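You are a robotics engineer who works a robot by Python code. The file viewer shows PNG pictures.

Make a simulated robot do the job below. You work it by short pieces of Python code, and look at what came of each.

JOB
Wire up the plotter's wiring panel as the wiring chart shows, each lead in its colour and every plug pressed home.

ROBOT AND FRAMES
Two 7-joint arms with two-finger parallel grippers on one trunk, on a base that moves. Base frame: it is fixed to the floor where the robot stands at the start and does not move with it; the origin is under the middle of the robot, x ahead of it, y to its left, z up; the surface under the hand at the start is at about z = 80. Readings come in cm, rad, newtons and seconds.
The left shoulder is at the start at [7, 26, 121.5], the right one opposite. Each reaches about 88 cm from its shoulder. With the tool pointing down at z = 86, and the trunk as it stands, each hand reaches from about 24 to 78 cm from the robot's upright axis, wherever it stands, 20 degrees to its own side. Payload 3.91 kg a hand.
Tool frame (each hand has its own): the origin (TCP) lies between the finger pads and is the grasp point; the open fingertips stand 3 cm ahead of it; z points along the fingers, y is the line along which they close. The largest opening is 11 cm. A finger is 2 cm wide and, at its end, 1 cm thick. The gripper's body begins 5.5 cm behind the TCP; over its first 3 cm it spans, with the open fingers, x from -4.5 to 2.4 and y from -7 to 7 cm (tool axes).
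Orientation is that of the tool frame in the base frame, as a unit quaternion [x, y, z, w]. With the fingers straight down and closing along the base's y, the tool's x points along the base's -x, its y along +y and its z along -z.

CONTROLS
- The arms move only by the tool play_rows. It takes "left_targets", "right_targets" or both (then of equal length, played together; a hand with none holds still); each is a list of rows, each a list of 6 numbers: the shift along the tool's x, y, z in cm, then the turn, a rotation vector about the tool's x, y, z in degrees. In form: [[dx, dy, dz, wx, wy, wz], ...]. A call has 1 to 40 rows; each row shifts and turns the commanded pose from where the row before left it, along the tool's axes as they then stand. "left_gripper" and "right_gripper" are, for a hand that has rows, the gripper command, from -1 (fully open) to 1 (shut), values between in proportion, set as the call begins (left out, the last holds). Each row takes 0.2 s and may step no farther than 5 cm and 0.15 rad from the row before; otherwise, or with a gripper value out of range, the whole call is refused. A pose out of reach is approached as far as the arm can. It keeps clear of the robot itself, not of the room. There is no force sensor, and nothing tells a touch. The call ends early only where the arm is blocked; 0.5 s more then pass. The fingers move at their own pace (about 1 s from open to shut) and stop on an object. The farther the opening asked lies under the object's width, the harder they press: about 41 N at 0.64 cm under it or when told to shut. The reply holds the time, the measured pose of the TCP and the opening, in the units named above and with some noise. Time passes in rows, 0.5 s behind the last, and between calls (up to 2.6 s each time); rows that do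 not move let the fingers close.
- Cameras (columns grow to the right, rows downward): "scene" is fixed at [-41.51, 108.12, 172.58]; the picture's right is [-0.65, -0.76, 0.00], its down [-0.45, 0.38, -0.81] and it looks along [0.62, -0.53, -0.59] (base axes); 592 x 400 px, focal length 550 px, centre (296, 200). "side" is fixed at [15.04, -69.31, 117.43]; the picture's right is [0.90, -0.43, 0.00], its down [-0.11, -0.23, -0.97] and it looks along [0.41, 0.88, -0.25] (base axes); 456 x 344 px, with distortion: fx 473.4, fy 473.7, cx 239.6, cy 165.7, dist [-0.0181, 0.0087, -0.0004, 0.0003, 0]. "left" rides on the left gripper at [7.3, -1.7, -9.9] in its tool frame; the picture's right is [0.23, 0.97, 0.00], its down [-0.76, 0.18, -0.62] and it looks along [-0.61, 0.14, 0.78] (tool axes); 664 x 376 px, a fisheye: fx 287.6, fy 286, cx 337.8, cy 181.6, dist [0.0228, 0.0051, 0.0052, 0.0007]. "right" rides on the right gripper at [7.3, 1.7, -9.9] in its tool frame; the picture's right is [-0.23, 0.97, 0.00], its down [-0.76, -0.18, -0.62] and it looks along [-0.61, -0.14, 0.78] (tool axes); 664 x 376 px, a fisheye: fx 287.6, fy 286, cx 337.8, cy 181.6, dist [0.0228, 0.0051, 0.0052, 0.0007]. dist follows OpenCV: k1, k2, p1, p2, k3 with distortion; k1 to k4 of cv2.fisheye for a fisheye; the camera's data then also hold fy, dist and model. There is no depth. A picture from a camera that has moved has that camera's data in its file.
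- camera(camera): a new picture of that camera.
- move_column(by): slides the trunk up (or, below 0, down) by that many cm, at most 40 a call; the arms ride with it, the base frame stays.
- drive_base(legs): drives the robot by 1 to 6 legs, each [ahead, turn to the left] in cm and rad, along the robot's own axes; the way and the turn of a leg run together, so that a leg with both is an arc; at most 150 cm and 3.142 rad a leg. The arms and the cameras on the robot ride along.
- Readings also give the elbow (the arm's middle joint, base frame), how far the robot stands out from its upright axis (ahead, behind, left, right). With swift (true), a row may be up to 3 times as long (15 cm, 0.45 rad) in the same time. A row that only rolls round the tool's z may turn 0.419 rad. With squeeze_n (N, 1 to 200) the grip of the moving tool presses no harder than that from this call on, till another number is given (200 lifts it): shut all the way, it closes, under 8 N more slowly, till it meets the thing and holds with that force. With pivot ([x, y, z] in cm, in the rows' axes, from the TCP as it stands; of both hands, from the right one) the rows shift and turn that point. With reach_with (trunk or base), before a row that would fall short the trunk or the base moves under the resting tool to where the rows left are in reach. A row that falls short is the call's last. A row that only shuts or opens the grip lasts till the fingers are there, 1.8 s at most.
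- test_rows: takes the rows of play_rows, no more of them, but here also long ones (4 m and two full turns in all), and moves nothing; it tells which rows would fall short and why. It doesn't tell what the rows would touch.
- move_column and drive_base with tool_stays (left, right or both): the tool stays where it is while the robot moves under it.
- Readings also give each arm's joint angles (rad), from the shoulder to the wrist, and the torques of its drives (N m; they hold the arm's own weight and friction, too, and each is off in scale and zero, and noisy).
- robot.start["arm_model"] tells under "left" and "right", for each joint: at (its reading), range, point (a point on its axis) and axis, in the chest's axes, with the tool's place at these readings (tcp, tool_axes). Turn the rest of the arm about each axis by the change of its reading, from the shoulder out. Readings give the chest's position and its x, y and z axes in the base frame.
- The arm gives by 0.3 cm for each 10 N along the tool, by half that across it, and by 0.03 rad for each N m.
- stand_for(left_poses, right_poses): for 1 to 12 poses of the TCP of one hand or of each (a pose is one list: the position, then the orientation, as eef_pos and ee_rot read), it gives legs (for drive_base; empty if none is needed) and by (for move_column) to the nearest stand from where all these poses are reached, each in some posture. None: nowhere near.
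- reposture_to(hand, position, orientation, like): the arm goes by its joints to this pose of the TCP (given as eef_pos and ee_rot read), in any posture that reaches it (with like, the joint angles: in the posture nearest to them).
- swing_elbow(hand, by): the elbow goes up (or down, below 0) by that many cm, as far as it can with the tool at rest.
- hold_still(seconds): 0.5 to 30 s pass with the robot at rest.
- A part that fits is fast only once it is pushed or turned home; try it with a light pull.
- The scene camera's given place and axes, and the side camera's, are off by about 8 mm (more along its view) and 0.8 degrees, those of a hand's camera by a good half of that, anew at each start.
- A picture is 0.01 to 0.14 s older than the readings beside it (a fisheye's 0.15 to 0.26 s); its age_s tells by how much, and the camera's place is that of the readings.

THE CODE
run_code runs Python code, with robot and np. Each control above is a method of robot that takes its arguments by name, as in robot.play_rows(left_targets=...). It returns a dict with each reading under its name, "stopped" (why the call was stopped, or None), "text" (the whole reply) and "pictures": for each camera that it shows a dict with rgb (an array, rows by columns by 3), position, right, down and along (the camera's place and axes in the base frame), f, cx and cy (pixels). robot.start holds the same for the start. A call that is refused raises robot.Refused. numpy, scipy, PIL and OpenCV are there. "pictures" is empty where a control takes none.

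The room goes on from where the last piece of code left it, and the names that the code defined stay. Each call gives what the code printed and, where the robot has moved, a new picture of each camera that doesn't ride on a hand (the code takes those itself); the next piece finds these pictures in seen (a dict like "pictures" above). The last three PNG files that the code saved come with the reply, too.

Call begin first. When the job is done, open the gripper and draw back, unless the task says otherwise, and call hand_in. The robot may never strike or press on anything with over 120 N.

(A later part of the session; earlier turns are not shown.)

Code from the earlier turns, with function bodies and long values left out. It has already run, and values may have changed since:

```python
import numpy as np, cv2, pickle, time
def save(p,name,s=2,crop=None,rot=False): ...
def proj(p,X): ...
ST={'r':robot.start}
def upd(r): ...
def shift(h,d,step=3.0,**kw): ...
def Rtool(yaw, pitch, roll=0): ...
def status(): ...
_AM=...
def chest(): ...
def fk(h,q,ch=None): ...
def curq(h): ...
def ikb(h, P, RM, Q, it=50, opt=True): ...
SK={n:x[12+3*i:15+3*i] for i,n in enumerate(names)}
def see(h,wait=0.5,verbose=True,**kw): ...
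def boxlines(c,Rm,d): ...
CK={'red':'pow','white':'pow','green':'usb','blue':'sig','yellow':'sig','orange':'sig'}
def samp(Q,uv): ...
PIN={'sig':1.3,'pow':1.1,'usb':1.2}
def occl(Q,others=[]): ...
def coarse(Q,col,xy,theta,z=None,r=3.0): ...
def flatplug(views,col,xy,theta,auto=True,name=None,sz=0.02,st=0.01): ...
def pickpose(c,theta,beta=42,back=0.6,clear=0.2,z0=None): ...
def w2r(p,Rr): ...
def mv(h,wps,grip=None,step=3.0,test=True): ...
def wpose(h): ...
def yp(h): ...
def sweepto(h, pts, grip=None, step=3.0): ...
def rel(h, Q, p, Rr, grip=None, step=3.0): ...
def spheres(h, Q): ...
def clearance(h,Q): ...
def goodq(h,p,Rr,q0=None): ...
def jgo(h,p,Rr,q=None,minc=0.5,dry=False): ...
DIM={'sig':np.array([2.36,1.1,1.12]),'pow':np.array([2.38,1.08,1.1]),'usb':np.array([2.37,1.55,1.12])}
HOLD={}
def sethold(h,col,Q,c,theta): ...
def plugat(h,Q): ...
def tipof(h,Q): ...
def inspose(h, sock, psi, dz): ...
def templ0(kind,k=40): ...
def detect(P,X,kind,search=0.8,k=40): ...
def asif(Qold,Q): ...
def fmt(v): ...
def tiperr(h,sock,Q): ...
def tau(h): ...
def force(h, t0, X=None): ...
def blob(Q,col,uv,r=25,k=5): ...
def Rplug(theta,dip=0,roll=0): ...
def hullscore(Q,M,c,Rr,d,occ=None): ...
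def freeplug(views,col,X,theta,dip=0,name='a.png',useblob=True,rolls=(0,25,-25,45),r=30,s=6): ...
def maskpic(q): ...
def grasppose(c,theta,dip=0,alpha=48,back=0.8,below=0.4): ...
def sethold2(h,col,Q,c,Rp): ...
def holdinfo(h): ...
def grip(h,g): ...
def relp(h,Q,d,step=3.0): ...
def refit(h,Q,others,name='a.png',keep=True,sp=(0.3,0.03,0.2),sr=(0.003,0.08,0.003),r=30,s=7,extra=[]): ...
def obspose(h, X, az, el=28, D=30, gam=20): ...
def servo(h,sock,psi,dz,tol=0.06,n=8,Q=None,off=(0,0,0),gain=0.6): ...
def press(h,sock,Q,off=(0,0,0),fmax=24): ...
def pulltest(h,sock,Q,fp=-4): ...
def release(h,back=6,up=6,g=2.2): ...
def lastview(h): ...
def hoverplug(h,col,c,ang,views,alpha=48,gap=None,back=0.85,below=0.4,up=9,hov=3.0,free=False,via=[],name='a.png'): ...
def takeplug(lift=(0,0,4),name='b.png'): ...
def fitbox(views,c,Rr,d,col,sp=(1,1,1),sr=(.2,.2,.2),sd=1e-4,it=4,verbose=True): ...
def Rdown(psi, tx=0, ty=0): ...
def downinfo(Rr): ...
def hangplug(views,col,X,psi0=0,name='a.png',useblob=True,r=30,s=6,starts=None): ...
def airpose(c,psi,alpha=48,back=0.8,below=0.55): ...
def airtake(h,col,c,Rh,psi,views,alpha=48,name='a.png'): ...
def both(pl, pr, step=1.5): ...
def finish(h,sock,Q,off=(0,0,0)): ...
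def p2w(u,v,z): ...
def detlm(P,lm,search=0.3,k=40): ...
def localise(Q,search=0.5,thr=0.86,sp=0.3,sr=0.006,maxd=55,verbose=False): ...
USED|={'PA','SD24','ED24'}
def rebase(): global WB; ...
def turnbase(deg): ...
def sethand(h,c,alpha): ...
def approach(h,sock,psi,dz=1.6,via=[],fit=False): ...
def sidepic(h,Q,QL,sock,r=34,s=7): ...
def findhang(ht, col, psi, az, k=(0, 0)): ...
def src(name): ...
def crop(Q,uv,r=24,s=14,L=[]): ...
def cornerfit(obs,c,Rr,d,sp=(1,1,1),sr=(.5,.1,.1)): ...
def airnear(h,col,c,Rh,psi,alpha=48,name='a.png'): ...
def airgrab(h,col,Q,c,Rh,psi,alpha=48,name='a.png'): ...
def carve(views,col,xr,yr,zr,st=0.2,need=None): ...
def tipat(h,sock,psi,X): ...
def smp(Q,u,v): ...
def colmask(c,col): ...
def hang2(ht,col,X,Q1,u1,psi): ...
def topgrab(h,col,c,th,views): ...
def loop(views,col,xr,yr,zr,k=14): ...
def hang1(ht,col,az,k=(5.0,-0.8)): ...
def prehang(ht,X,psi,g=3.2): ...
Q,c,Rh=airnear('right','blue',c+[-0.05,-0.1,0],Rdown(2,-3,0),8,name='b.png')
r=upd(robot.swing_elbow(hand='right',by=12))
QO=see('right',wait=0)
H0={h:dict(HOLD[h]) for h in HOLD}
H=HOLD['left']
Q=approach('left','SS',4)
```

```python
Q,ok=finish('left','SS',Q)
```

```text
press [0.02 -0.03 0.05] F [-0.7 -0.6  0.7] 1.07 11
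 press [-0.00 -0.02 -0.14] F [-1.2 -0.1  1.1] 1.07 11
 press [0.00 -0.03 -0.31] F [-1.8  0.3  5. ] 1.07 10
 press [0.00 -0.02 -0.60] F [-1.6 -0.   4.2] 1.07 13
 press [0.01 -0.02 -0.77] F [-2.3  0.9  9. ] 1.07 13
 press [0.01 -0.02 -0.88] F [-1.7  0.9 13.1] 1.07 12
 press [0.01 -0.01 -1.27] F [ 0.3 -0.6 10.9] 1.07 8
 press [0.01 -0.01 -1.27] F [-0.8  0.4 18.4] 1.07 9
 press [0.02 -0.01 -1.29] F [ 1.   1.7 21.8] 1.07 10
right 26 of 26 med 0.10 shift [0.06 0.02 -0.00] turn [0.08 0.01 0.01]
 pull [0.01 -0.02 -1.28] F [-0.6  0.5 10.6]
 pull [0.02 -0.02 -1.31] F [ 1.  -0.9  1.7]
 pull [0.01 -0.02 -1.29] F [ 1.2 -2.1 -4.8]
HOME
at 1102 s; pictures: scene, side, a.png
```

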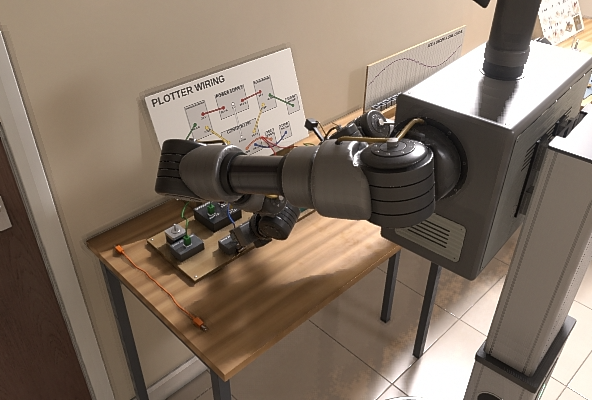

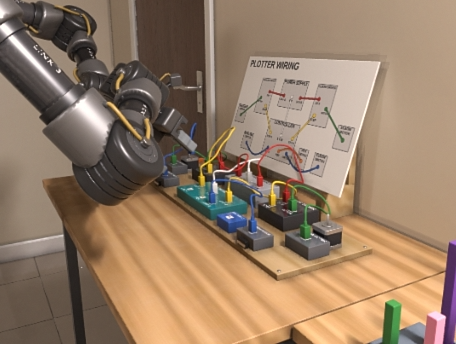

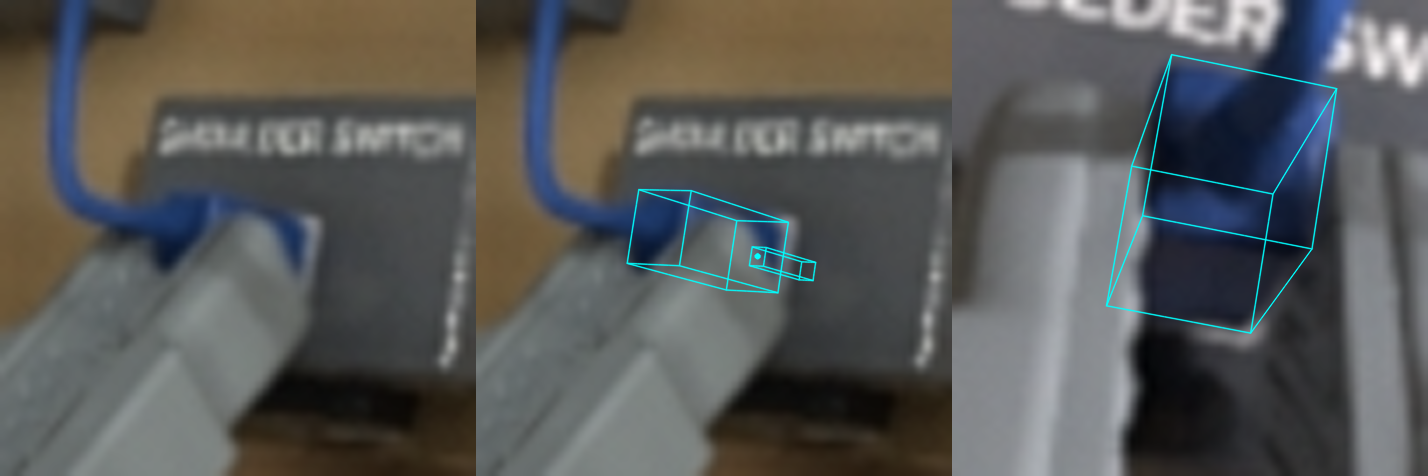

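```python
USED.add('SS');release('left',back=7,up=6);shift('left',[0,5,2])
grip('left',11);jgo('left',*obspose('left',SK['LA']+[0,0,3],-66,el=30,D=34))
print(_AM['right']['rng'].T)
def manifold(h,p,Rr,n=60):
    p,Rr=w2r(p,Rr);c,C=chest();rg=_AM[h]['rng'];rs=np.random.RandomState(0)
    seeds=np.r_[curq(h)[None],np.array([1.2,0.2,-1.7,1.8,-0.8,-1.0,-0.3])+rs.randn(n,7)*[0.4,0.3,0.6,0.2,0.4,0.4,0.9]]
    Qs,e,mg=ikb(h,(C.T@(np.array(p,float)-c))[None],(C.T@Rr.as_matrix())[None],np.clip(seeds,rg[:,0]+.05,rg[:,1]-.05),it=60)
    ok=(e<0.1)&(Qs[:,0]>0);Qs,mg=Qs[ok],mg[ok];o=np.argsort(Qs[:,0]);return Qs[o][::max(1,len(o)//9)],mg[o][::max(1,len(o)//9)]
for psi in(6,18):
    print(psi)
    for q,m in zip(*manifold('right',*inspose('right','LA',psi,-1.3))):
        S,r=spheres('right',q);print(q.round(2),'m %.2f'%m,'elbow',fk('right',q)[2][3].round(0),'low',(S[0][:,2]-r)[S[0][:,0]<40].min().round(1))
```

```text
jgo left [ 1.468  0.752 -1.725  1.873 -0.696  0.021  1.33 ] m 0.64 {'table': np.float64(9.8), 'panel': np.float64(10.3), 'chart': np.float64(22.9), 'pegs': np.float64(61.2), 'other': np.float64(1.8)}
[[-1.152 -0.401 -2.566  0.035 -1.466 -2.007 -3.002]
 [ 2.967  2.566  2.566  2.513  1.466  2.007  3.002]]
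6
[ 0.9   0.25 -1.82  1.67  0.5  -1.45 -1.78] m 0.56 elbow [ 35.   3. 107.] low 90.0
[ 0.98  0.25 -1.75  1.68 -0.31 -1.46 -1.06] m 0.55 elbow [ 37.   4. 109.] low 90.0
[ 0.99  0.24 -1.74  1.67 -0.42 -1.45 -0.96] m 0.55 elbow [ 37.   4. 110.] low 90.0
[ 0.99  0.24 -1.73  1.67 -0.45 -1.45 -0.94] m 0.56 elbow [ 37.   4. 110.] low 90.0
[ 0.99  0.24 -1.73  1.67 -0.46 -1.45 -0.92] m 0.56 elbow [ 37.   4. 110.] low 90.0
[ 0.99  0.24 -1.73  1.67 -0.46 -1.45 -0.92] m 0.56 elbow [ 37.   4. 110.] low 90.0
[ 0.99  0.24 -1.73  1.67 -0.47 -1.45 -0.91] m 0.56 elbow [ 37.   4. 110.] low 90.0
[ 0.99  0.24 -1.73  1.67 -0.48 -1.45 -0.91] m 0.56 elbow [ 37.   4. 110.] low 90.0
[ 0.99  0.24 -1.73  1.67 -0.48 -1.45 -0.9 ] m 0.56 elbow [ 37.   4. 110.] low 90.0
[ 0.99  0.23 -1.73  1.67 -0.51 -1.45 -0.88] m 0.56 elbow [ 37.   4. 110.] low 90.0
[ 1.    0.23 -1.73  1.66 -0.54 -1.45 -0.85] m 0.56 elbow [ 37.   5. 110.] low 90.0
18
[ 0.79  0.35 -1.67  1.73  0.46 -1.23 -2.03] m 0.76 elbow [ 33.  -1. 105.] low 90.0
[ 0.8   0.36 -1.68  1.73  0.45 -1.23 -2.01] m 0.76 elbow [ 33.  -1. 105.] low 90.0
[ 0.81  0.36 -1.69  1.73  0.44 -1.24 -1.99] m 0.76 elbow [ 33.  -1. 105.] low 90.0
[ 0.82  0.36 -1.69  1.73  0.43 -1.24 -1.98] m 0.76 elbow [ 33.  -1. 105.] low 90.0
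[ 0.83  0.36 -1.71  1.73  0.42 -1.24 -1.95] m 0.76 elbow [ 33.  -1. 106.] low 90.0
[ 0.83  0.36 -1.71  1.73  0.41 -1.24 -1.94] m 0.76 elbow [ 34.  -1. 106.] low 90.0
[ 0.84  0.36 -1.72  1.73  0.4  -1.24 -1.92] m 0.76 elbow [ 34.  -1. 106.] low 90.0
[ 0.84  0.36 -1.72  1.73  0.39 -1.24 -1.91] m 0.76 elbow [ 34.  -1. 106.] low 90.0
[ 0.85  0.36 -1.73  1.73  0.39 -1.24 -1.9 ] m 0.76 elbow [ 34.  -1. 106.] low 90.0
[ 0.86  0.36 -1.74  1.73  0.37 -1.25 -1.86] m 0.76 elbow [ 34.  -1. 107.] low 90.0
[ 0.89  0.36 -1.77  1.74  0.32 -1.25 -1.8 ] m 0.75 elbow [ 35.  -1. 107.] low 90.0
at 1113 s; pictures: scene, side
```

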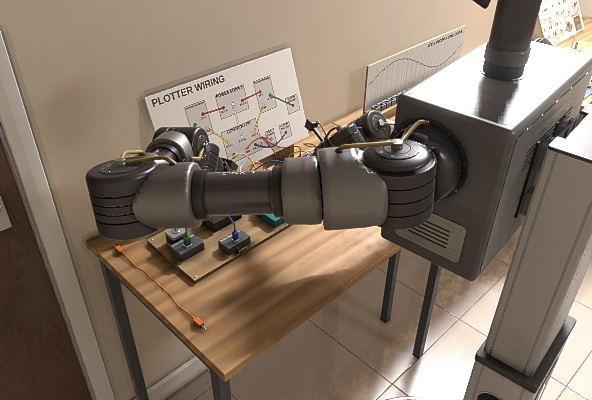

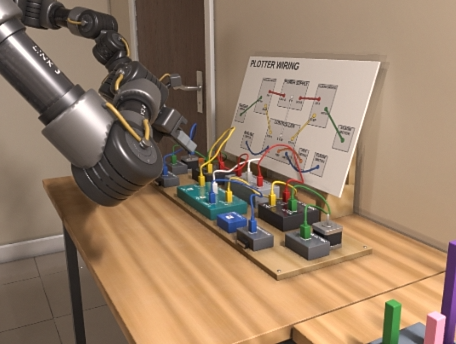

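```python
for X in([50.5,32,91],[50.5,34.2,88.5]):
    mv('right',[tipat('right','LA',12,X)],step=1.5);print(ST['r']['right_elbow'],curq('right'))
Q=see('right',wait=1);QO=see('left',wait=0);save(Q,'c.png');save(QO,'b.png',rot=True)
refit('right',Q,[QO],keep=False)
```

```text
[34.07, -2.04, 106.41] [ 0.813  0.38  -1.3    1.958 -0.546 -1.522 -1.306]
[36.13, 0.52, 108.96] [ 0.93   0.33  -1.518  1.857 -0.496 -1.48  -1.155]
right 19 of 21 med 0.09 shift [0.04 -0.02 0.02] turn [0.04 0.03 0.06]
left 11 of 12 med 0.16 shift [0.32 -0.04 -0.06] turn [-0.06 0.17 -0.09]
fit n [4, 9] med 0.13 dpos [-0.05 0.00 -0.04] drot [-0.   1.3 -0. ] sig [0.04 0.02 0.03] [0.2 1.6 0.2]
at 1117 s; pictures: scene, side, c.png, b.png, a.png
```

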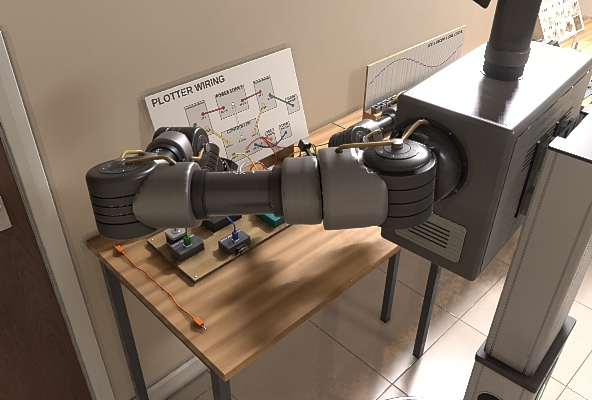

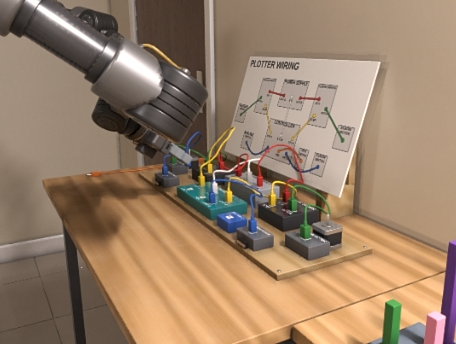

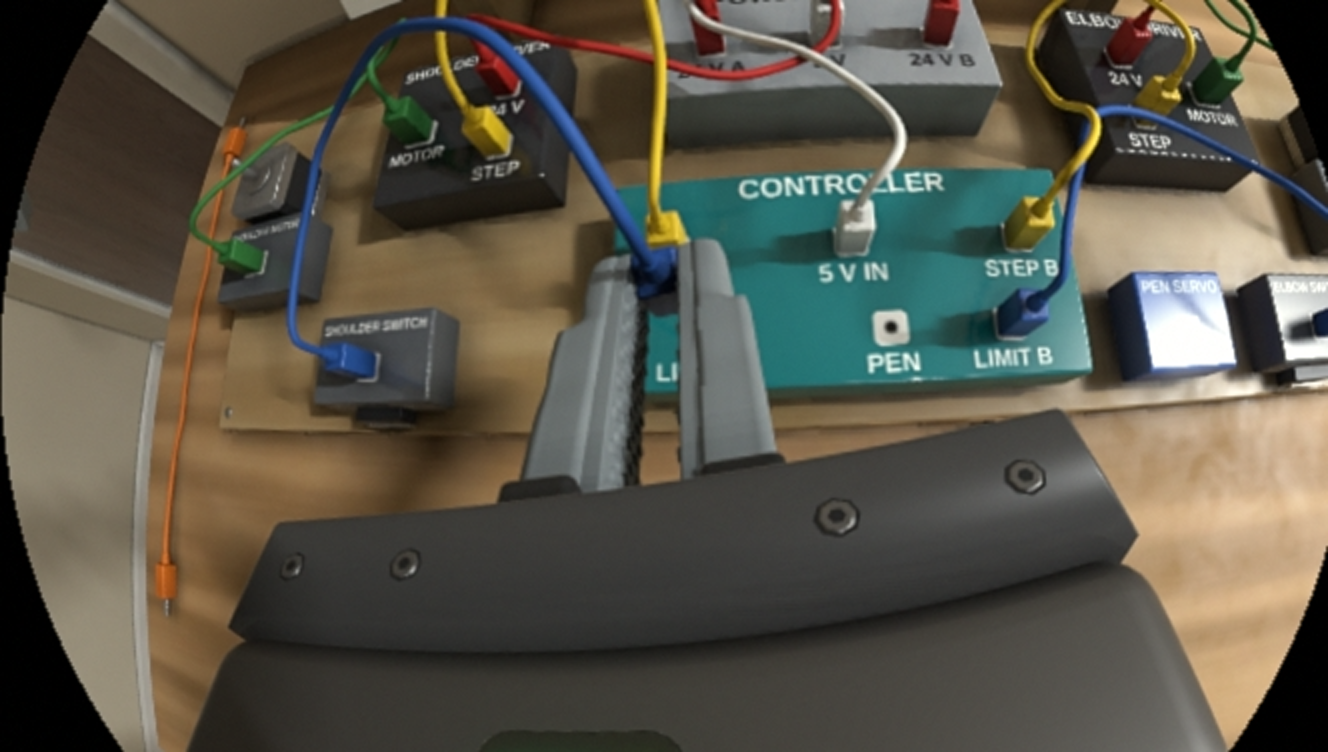

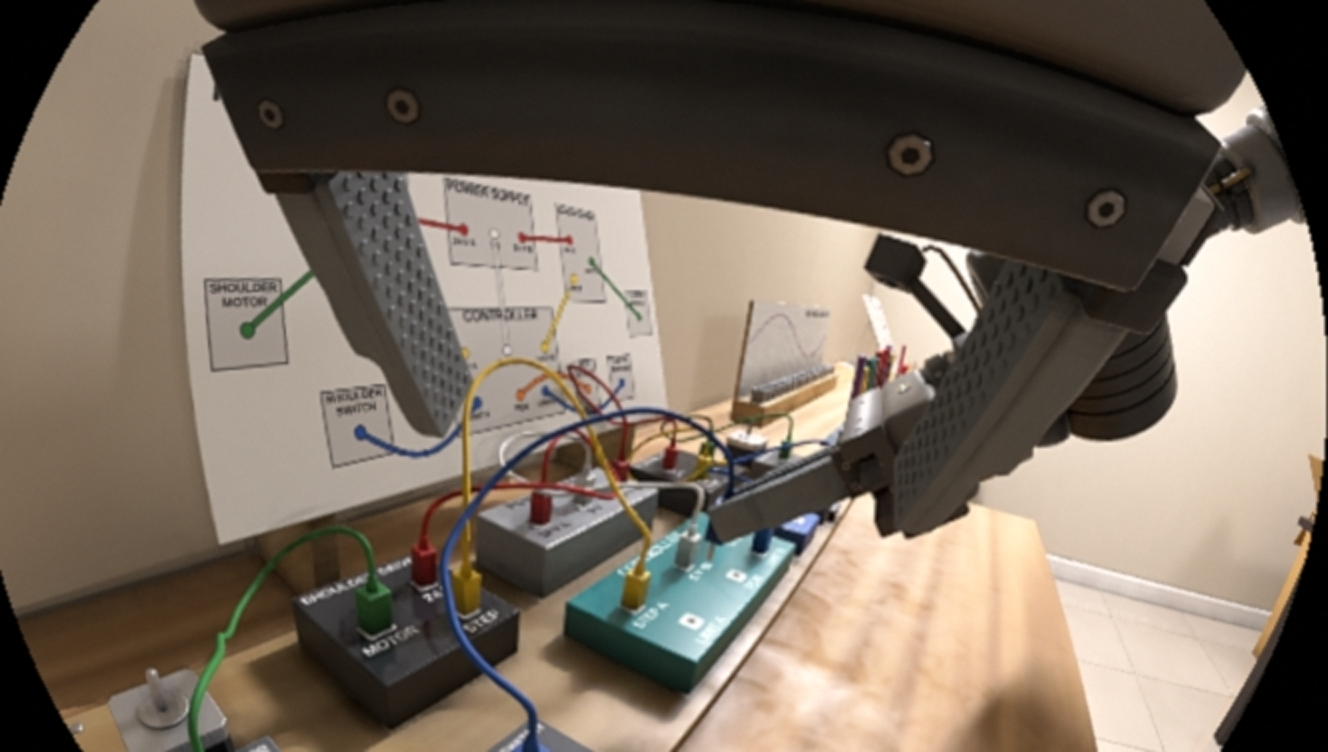

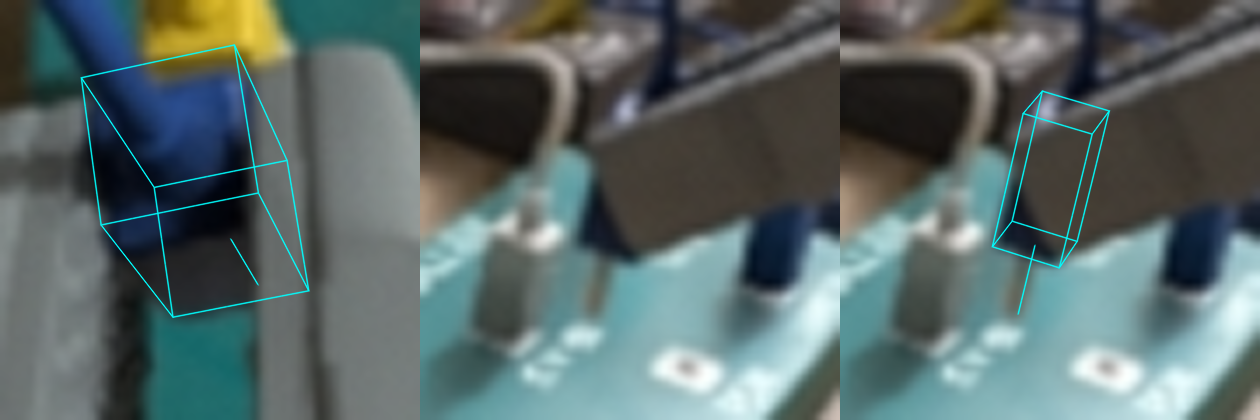

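```python
cp,Rp_=plugat('right',Q)
def pinlines(c,Rr,col): 
    return boxlines(c,Rr.as_matrix(),DIM[CK[col]])+[(c+Rr.apply([1.2,0,0]),c+Rr.apply([1.2+PIN[CK[col]],0,0])),(c-Rr.apply([1.2,0,0]),c-Rr.apply([2.0,0,0]))]
ims=[]
for al,dz in[(47.5,0),(45,0)]:
    H=HOLD['right'];sethand('right',H0['right']['c']+H0['right']['R'].apply([0,0,0.02]),al);cp,Rp_=plugat('right',Q);L=pinlines(cp,Rp_,'blue')
    i1=crop(Q,proj(Q,cp),26,8,L)[0];i2=crop(QO,proj(QO,cp),26,8,L)[0][::-1,::-1]
    g=lambda im:(255*(im/255.)**0.65).astype(np.uint8)
    ims.append(np.hstack([g(crop(Q,proj(Q,cp),26,8)[0]),g(i1),g(i2)]))
save(np.vstack(ims),'a.png',1)
```

```text
hold [-0.09 -0.01 2.98] alpha 47.5 back 0.84 below 0.70, finger to face 0.56
hold [-0.09 -0.01 2.98] alpha 45.0 back 0.81 below 0.73, finger to face 0.59
at 1117 s; pictures: a.png
```

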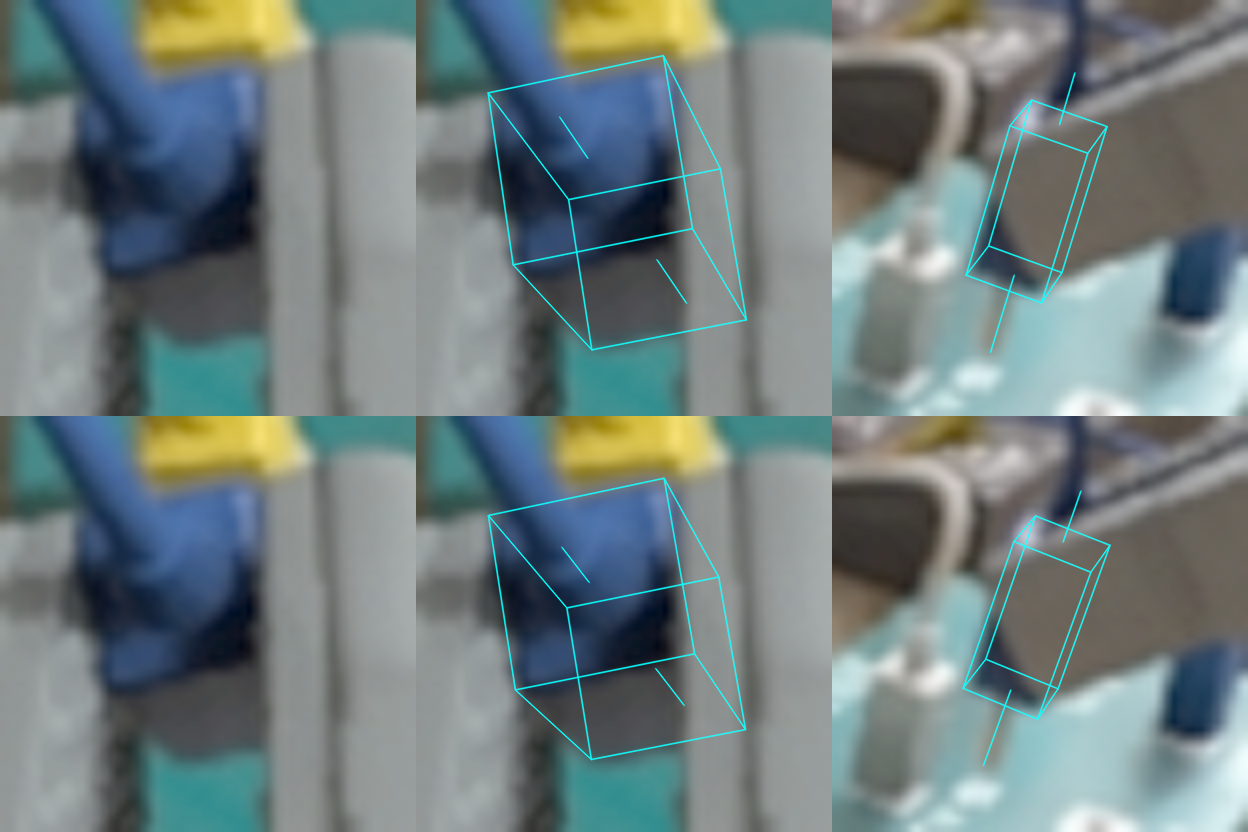

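```python
sethand('right',H0['right']['c']+H0['right']['R'].apply([0,0,0.02]),47.5)
Q=approach('right','LA',10);print(ST['r']['right_elbow'])
```

```text
hold [-0.09 -0.01 2.98] alpha 47.5 back 0.84 below 0.70, finger to face 0.56
right 15 of 16 med 0.09 shift [0.04 0.11 0.04] turn [-0.03 -0.04 -0.05]
 servo [0.07 -0.01 -1.26] 0.3 deg 15
 servo [-0.00 0.04 -0.09] 0.3 deg 14
left 6 of 7 med 0.11 shift [0.28 -0.03 -0.04] turn [-0.05 0.12 -0.10]
[35.15, 1.4, 107.45]
at 1119 s; pictures: scene, side, a.png
```

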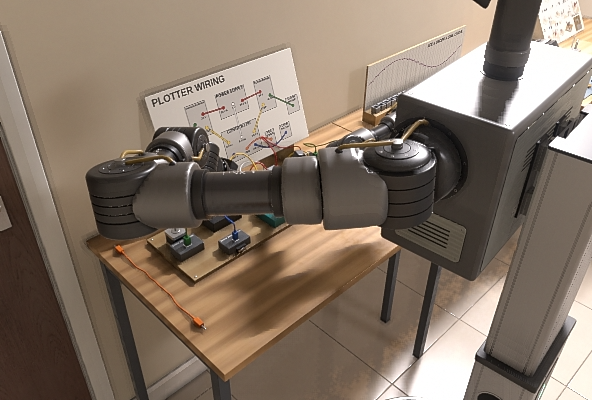

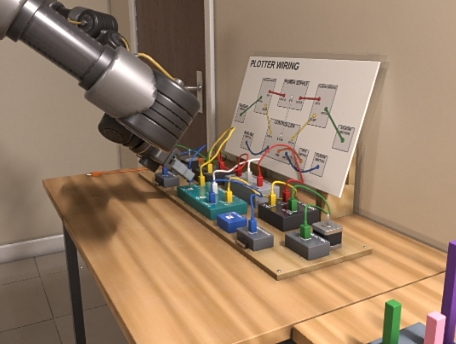

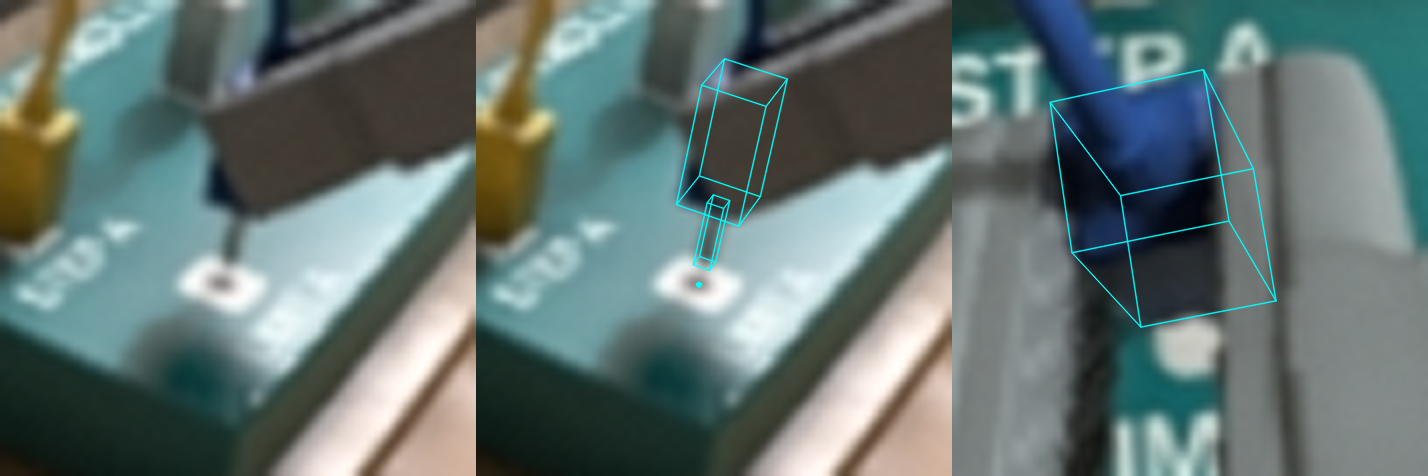

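```python
Q,ok=finish('right','LA',Q)
```

```text
press [0.05 -0.01 0.04] F [-0.4 -0.9 -0.4] 1.05 14
 press [0.02 0.00 -0.17] F [-1.6 -1.9  1.2] 1.05 13
 press [0.02 0.00 -0.33] F [ 0.6 -1.   3. ] 1.05 14
 press [0.02 0.00 -0.58] F [0.6 0.1 3.7] 1.05 13
 press [0.02 0.00 -0.75] F [ 0.9 -0.   6.1] 1.05 13
 press [0.02 0.01 -0.88] F [ 2.2 -0.2 10.6] 1.05 13
 press [0.03 0.01 -1.23] F [1.5 0.7 9. ] 1.05 13
 press [0.03 0.01 -1.34] F [ 1.9  0.5 13.9] 1.05 14
 press [0.04 0.01 -1.34] F [ 3.6  0.4 21.1] 1.05 15
left 6 of 7 med 0.14 shift [0.30 0.03 0.08] turn [0.08 0.07 0.00]
 pull [0.03 0.01 -1.34] F [-0.4 -0.4  8.3]
 pull [0.02 0.01 -1.33] F [-2.7  1.  -0.6]
 pull [0.02 0.01 -1.33] F [-4.1 -0.6 -7.4]
HOME
at 1132 s; pictures: scene, side, a.png
```

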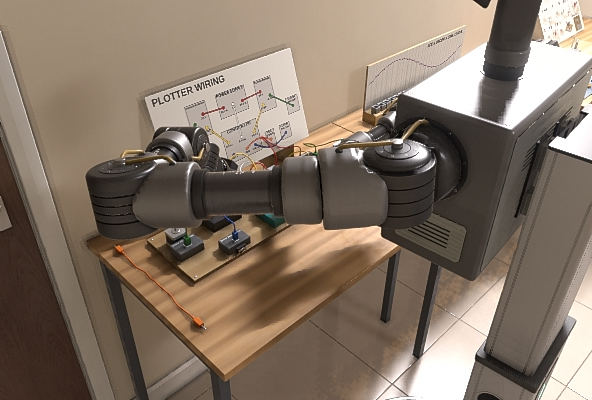

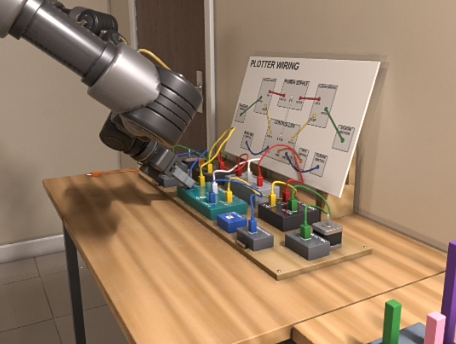

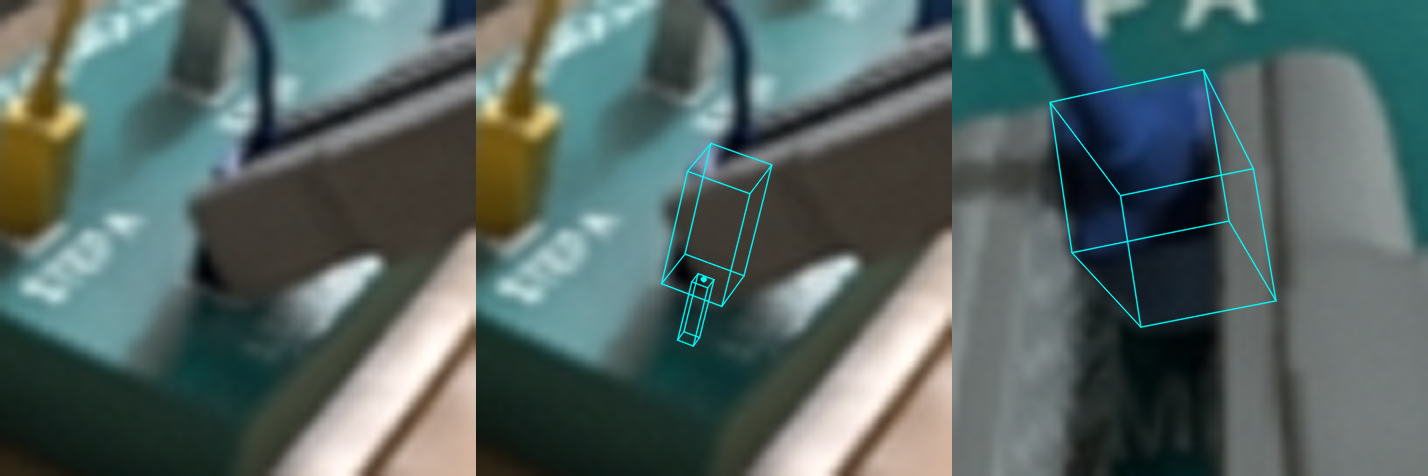

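```python
USED.add('LA');release('right',back=6,up=7);grip('right',11)
jgo('right',[42,8,106],Rtool(160,-10))
jgo('left',[38,68,96],Rtool(195,0))
Qt=see('left');save(Qt,'a.png')
c,th=flatplug([Qt],'orange',(35,71),184,name='b.png')
for xy,t in[(c[:2],th),((30,56),245),((30,56),235)]:
    pp,Rp=grasppose([*xy,80.7],t)
    try: jgo('left',pp,Rp,dry=True)
    except Exception as e: print(xy,t,e)
```

```text
jgo right [ 2.044  0.646 -2.227  2.302 -1.145 -0.101  0.487] m 0.21 {'table': np.float64(12.1), 'panel': np.float64(8.5), 'chart': np.float64(23.9), 'pegs': np.float64(29.0), 'other': np.float64(7.0)}
jgo left [ 1.723  0.689 -2.146  1.846 -1.08  -0.011 -0.35 ] m 0.39 {'table': np.float64(12.2), 'panel': np.float64(7.7), 'chart': np.float64(24.5), 'pegs': np.float64(77.1), 'other': np.float64(34.9)}
left 3 of 3 med 0.08 shift [-0.09 -0.18 0.06] turn [0.18 -0.08 0.04]
fit n [33] med 0.10 dpos [0.34 0.16 0.00] drot [-0.1 -0.   1.9] sig [0.03 0.01 0.02] [0.6 0.6 1.1]
plug [34.207 70.35  80.72 ] theta 184.9 rise 0.0
[34.207 70.35 ] 184.9120469340633 no posture [ 1.307  0.077 -2.867  0.661 -1.106  1.201 -1.074] 0.00 -0.30
jgo left [ 1.186  0.706 -1.906  1.516 -0.83   0.462  0.198] m 0.64 {'table': np.float64(-0.1), 'panel': np.float64(5.7), 'chart': np.float64(29.2), 'pegs': np.float64(86.4), 'other': np.float64(44.9)}
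jgo left [ 1.242  0.611 -1.987  1.433 -0.899  0.545  0.054] m 0.57 {'table': np.float64(-0.1), 'panel': np.float64(5.4), 'chart': np.float64(29.2), 'pegs': np.float64(85.2), 'other': np.float64(44.8)}
at 1142 s; pictures: scene, side, a.png, b.png
```

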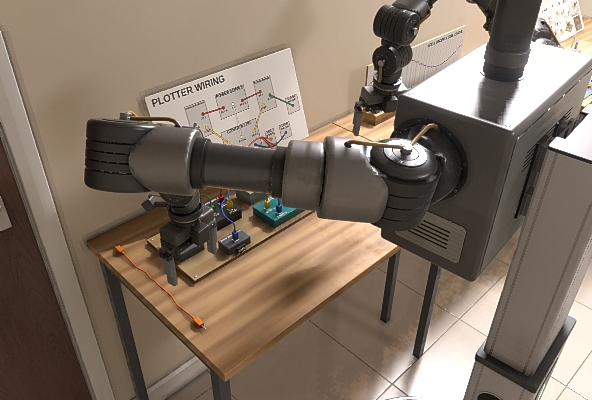

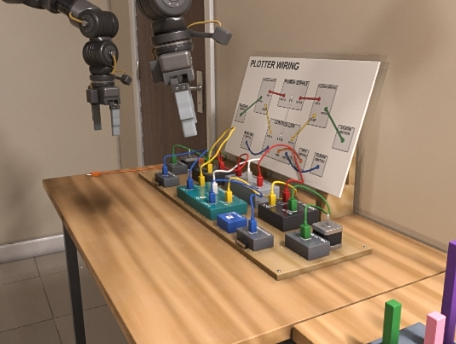

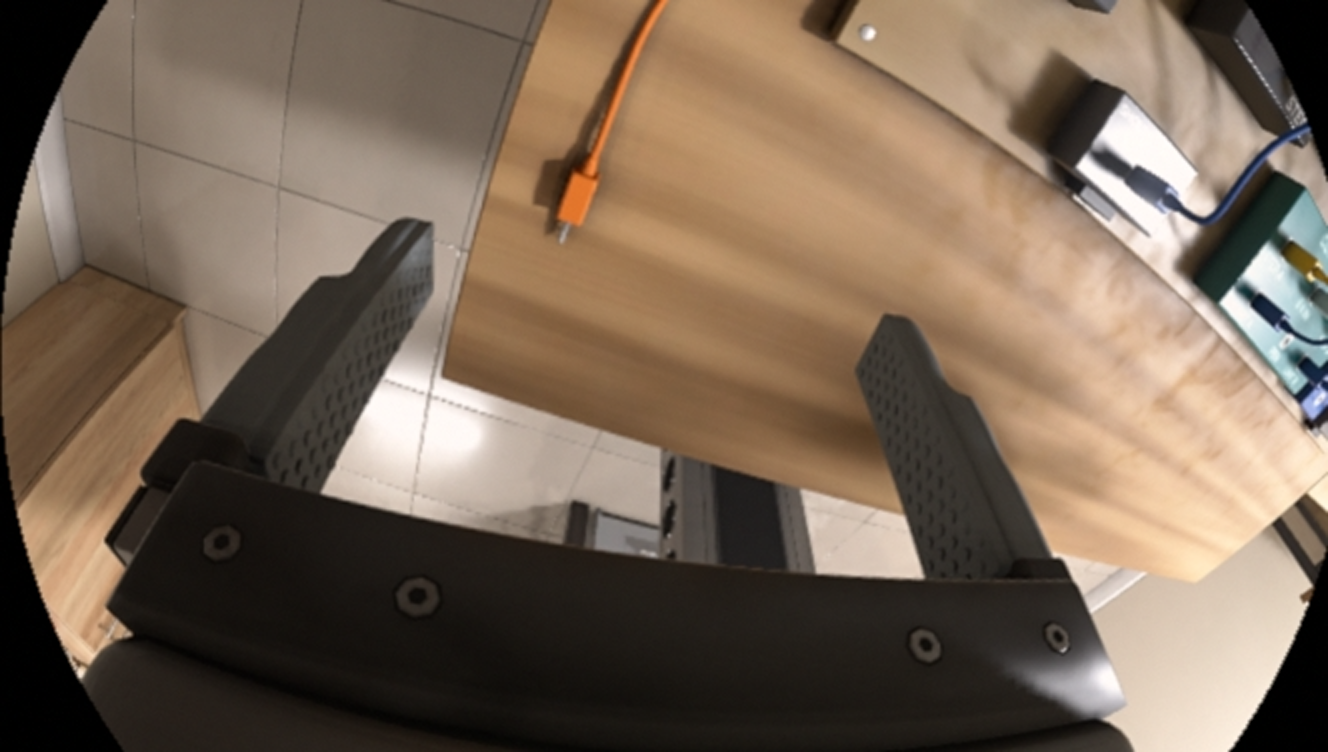

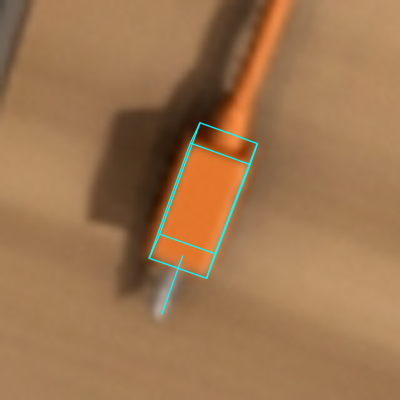

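```python
g=topgrab('left','orange',c,th,[Qt])
assert 0.9<g<1.25
z0=wpose('left')[0][2];print(z0)
sweepto('left',[([34.2,70.3,z0+1.2],th,0),([30,65.5,z0+1.2],220,0),([29,56,z0+1.2],268,0),([29,56,z0+0.05],268,0)],step=1.0)
grip('left',2.8);shift('left',[0,0,5],step=1.5);grip('left',11)
sweepto('left',[([30,58,95],220,0)])
Qt=see('left');save(Qt,'a.png')
c,th=flatplug([Qt],'orange',(29,56),250,name='b.png')
pp,Rp=grasppose(c,th);jgo('left',pp+[0,0,9],Rp,dry=True);jgo('left',pp,Rp,dry=True)
```

```text
left no marks seen
fit n [33, 41] med 0.42 dpos [0.02 -0.07 -0.01] drot [-0.   0.   0.4] sig [0.02 0.01 0.02] [0.6 0.6 0.7]
gap 1.06
83.29000000000002
left 8 of 8 med 0.11 shift [0.15 0.03 0.01] turn [0.03 0.19 -0.17]
fit n [56] med 0.24 dpos [0.35 -0.01 -0.00] drot [-0.3  0.  -0.4] sig [0.03 0.01 0.02] [0.5 0.6 0.8]
plug [28.69  55.818 80.718] theta 251.9 rise -0.0
jgo left [ 1.328  0.889 -1.865  1.864 -0.819  0.378  0.477] m 0.65 {'table': np.float64(8.8), 'panel': np.float64(11.9), 'chart': np.float64(32.7), 'pegs': np.float64(82.2), 'other': np.float64(37.9)}
jgo left [ 1.124  0.796 -1.838  1.63  -0.777  0.362  0.302] m 0.69 {'table': np.float64(-0.0), 'panel': np.float64(7.6), 'chart': np.float64(29.8), 'pegs': np.float64(82.0), 'other': np.float64(37.9)}
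at 1158 s; pictures: scene, side, a.png, b.png
```

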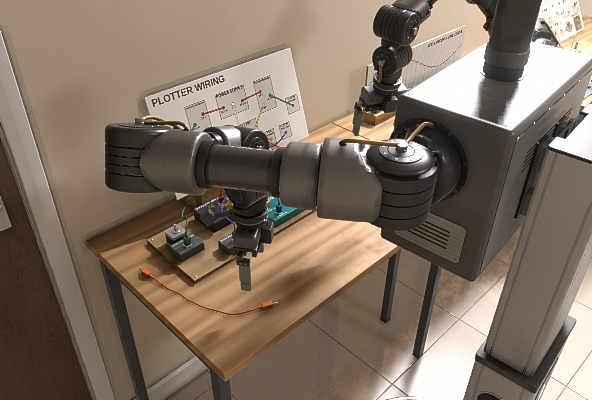

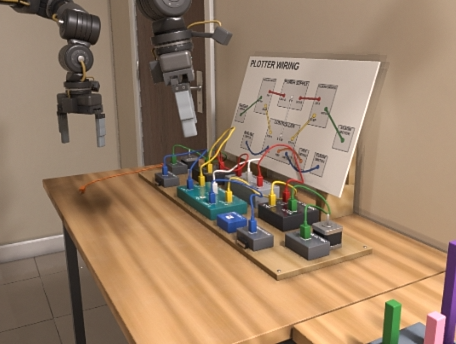

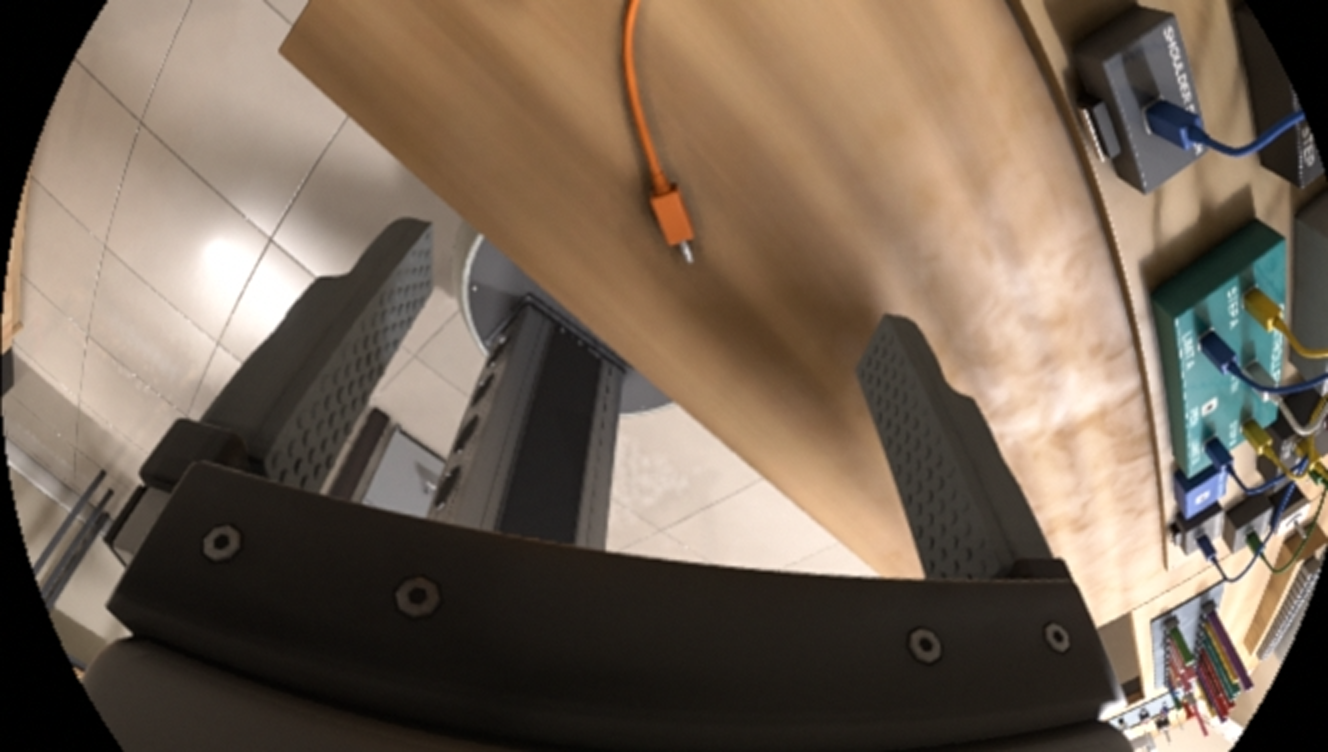

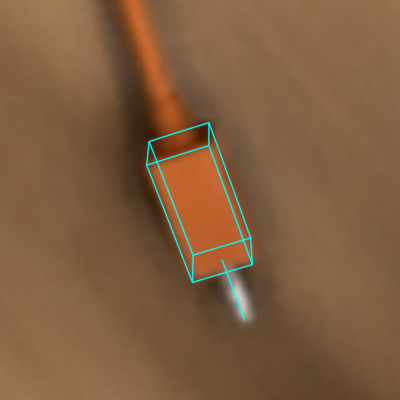

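```python
Q=hoverplug('left','orange',c,(th,0,0),[Qt])
assert np.linalg.norm(ST['G']['c']-c)<0.35
Qu=takeplug()
sweepto('left',[([31,61,95],246,36),([34,65,104],236,22),([37,66,114],220,2),([38,61,122],205,-10),([39,42,125],190,-20)],step=1.7)
QH=see('left',wait=2);save(QH,'c.png');status()
```

```text
jgo left [ 1.328  0.889 -1.865  1.862 -0.819  0.379  0.475] m 0.65 {'table': np.float64(8.8), 'panel': np.float64(11.9), 'chart': np.float64(32.7), 'pegs': np.float64(82.2), 'other': np.float64(37.9)}
left no marks seen
fit n [29, 56] med 0.24 dpos [-0.02 0.02 0.00] drot [ 0.1 -0.1  0.7] sig [0.02 0.01 0.02] [0.5 0.6 0.5]
plug [28.71 55.83 80.72] [252.6  -0.1   0.1]
at grasp [0.04 -0.05 0.08]
gap 1.06
hold [0.14 0.00 3.24] alpha 48.2 back 0.84 below 0.34, finger to face 0.55
gap 1.06
left 4 of 4 med 0.06 shift [0.01 -0.02 0.08] turn [0.08 -0.01 -0.09]
left [ 39.36  41.94 124.88] z [ 0.333  0.055 -0.941] x [0.927 0.164 0.338] gap 1.06 q [2.349, 0.131, -1.838, 2.033, -1.194, 0.295, 0.344] elb [24.23, 62.97, 156.38]
right [ 42.02   7.97 106.01] z [ 0.163 -0.053 -0.985] x [ 0.925 -0.339  0.171] gap 11.0 q [2.054, 0.654, -2.224, 2.307, -1.147, -0.094, 0.485] elb [37.04, -11.13, 143.29]
t 1177.2 chest [-5.46, 29.57, 130.5] base [-5.47, 29.54, 0.156]
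at 1177 s; pictures: scene, side, a.png, b.png, c.png
```

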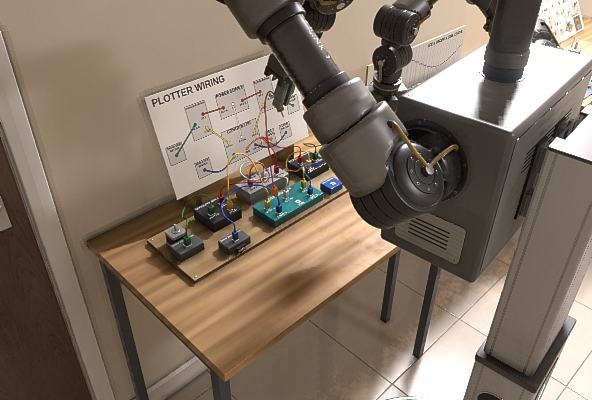

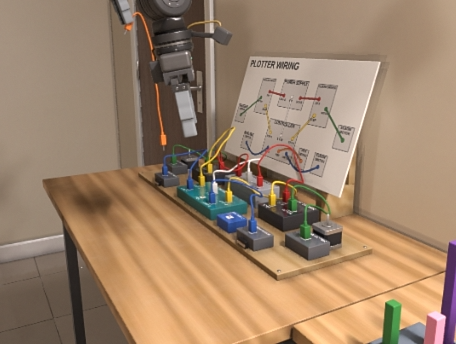

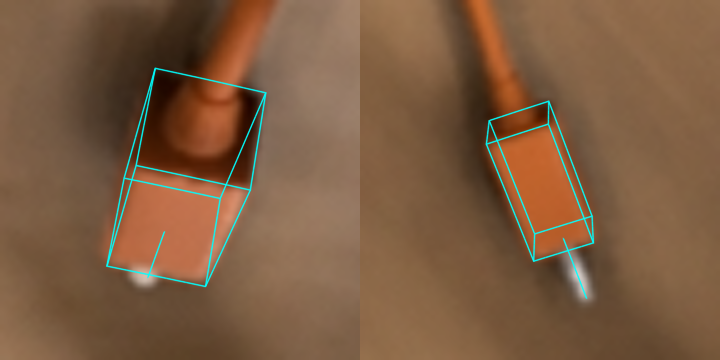

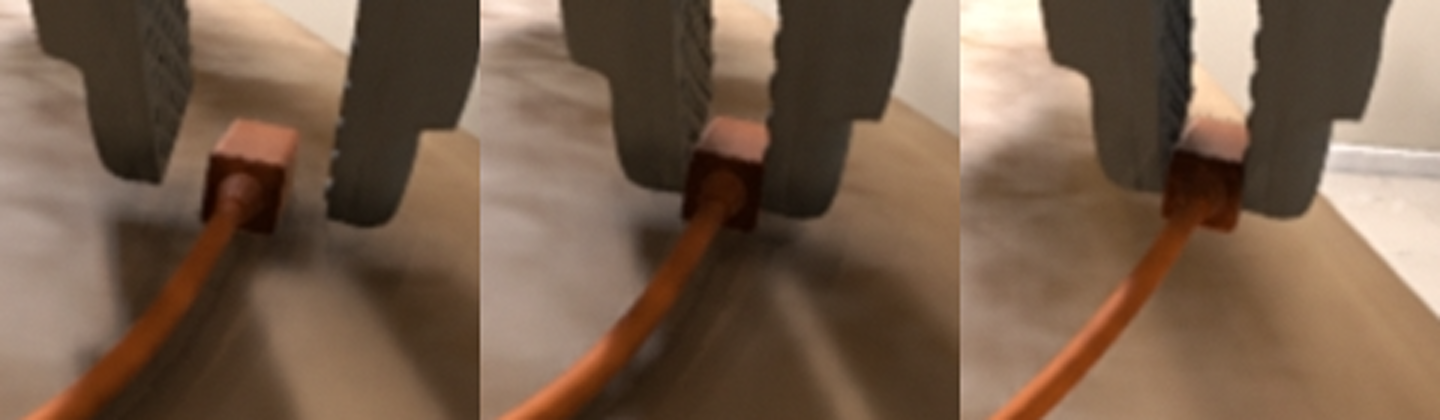

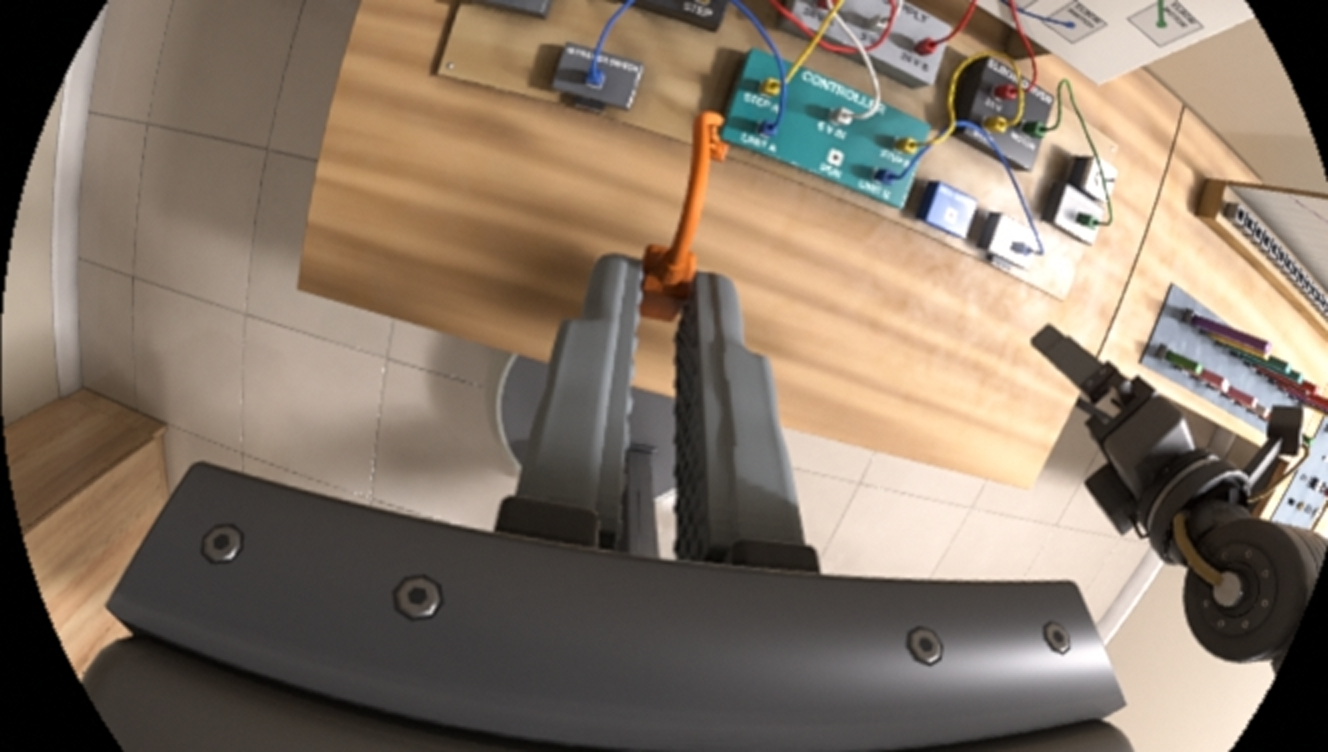

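```python
turnbase(-9);print(yp('left'))
sweepto('left',[([46,13,124.5],176,-25)],step=1.0);upd(robot.hold_still(seconds=2))
X,Q1,u1=hang1('right','orange',68,k=(5.2,0.0))
c,Rh=hang2('right','orange',X,Q1,u1,2)
```

```text
[-5.59, 29.5, -0.146]
left 11 of 11 med 0.11 shift [-0.07 0.23 0.04] turn [-0.17 -0.09 -0.08]
right 13 of 13 med 0.10 shift [0.11 0.08 0.28] turn [-0.17 0.04 0.09]
left 10 of 10 med 0.10 shift [0.15 0.13 0.01] turn [-0.34 0.18 -0.09]
right 13 of 13 med 0.11 shift [0.06 -0.11 0.27] turn [-0.18 0.04 0.08]
WB [0.    0.    0.021] [0.082 0.163 0.   ]
(array([ 40.992,  28.068, 124.87 ]), np.float64(172.1959454808951), np.float64(-19.746955566061786))
left 13 of 13 med 0.14 shift [0.08 -0.06 0.09] turn [-0.22 0.15 -0.06]
jgo right [ 1.359  0.911 -1.635  1.58  -0.585  0.43   1.016] m 0.88 {'table': np.float64(19.3), 'panel': np.float64(12.4), 'chart': np.float64(24.7), 'pegs': np.float64(18.8), 'other': np.float64(7.2)}
right 11 of 12 med 0.09 shift [0.03 -0.14 0.06] turn [0.16 0.09 0.16]
left 12 of 12 med 0.12 shift [-0.02 -0.15 -0.03] turn [-0.14 0.13 0.04]
guess [52.66 12.32 95.14] seen [51.78 12.62 95.09]
jgo right [ 1.649  0.125 -2.233  2.117 -1.165 -1.075  0.272] m 0.30 {'table': np.float64(9.4), 'panel': np.float64(4.9), 'chart': np.float64(22.9), 'pegs': np.float64(18.6), 'other': np.float64(3.9)}
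right 22 of 22 med 0.11 shift [-0.01 -0.19 0.10] turn [-0.00 0.04 0.08]
[51.895 12.895 95.019] [array([-0.1,  0.1]), array([0. , 0.2])]
fit n [55, 55] med 0.31 dpos [0.15 -0.09 -0.14] drot [13.9 -2.3 -2.8] sig [0.03 0.01 0.02] [1.5 1.  0.8]
plug [52.01 12.94 94.89] psi,lean [-16.4  -2.5   1.5] coarse [-2. -1.  4.]
at 1200 s; pictures: scene, side, c.png, b.png, a.png
```

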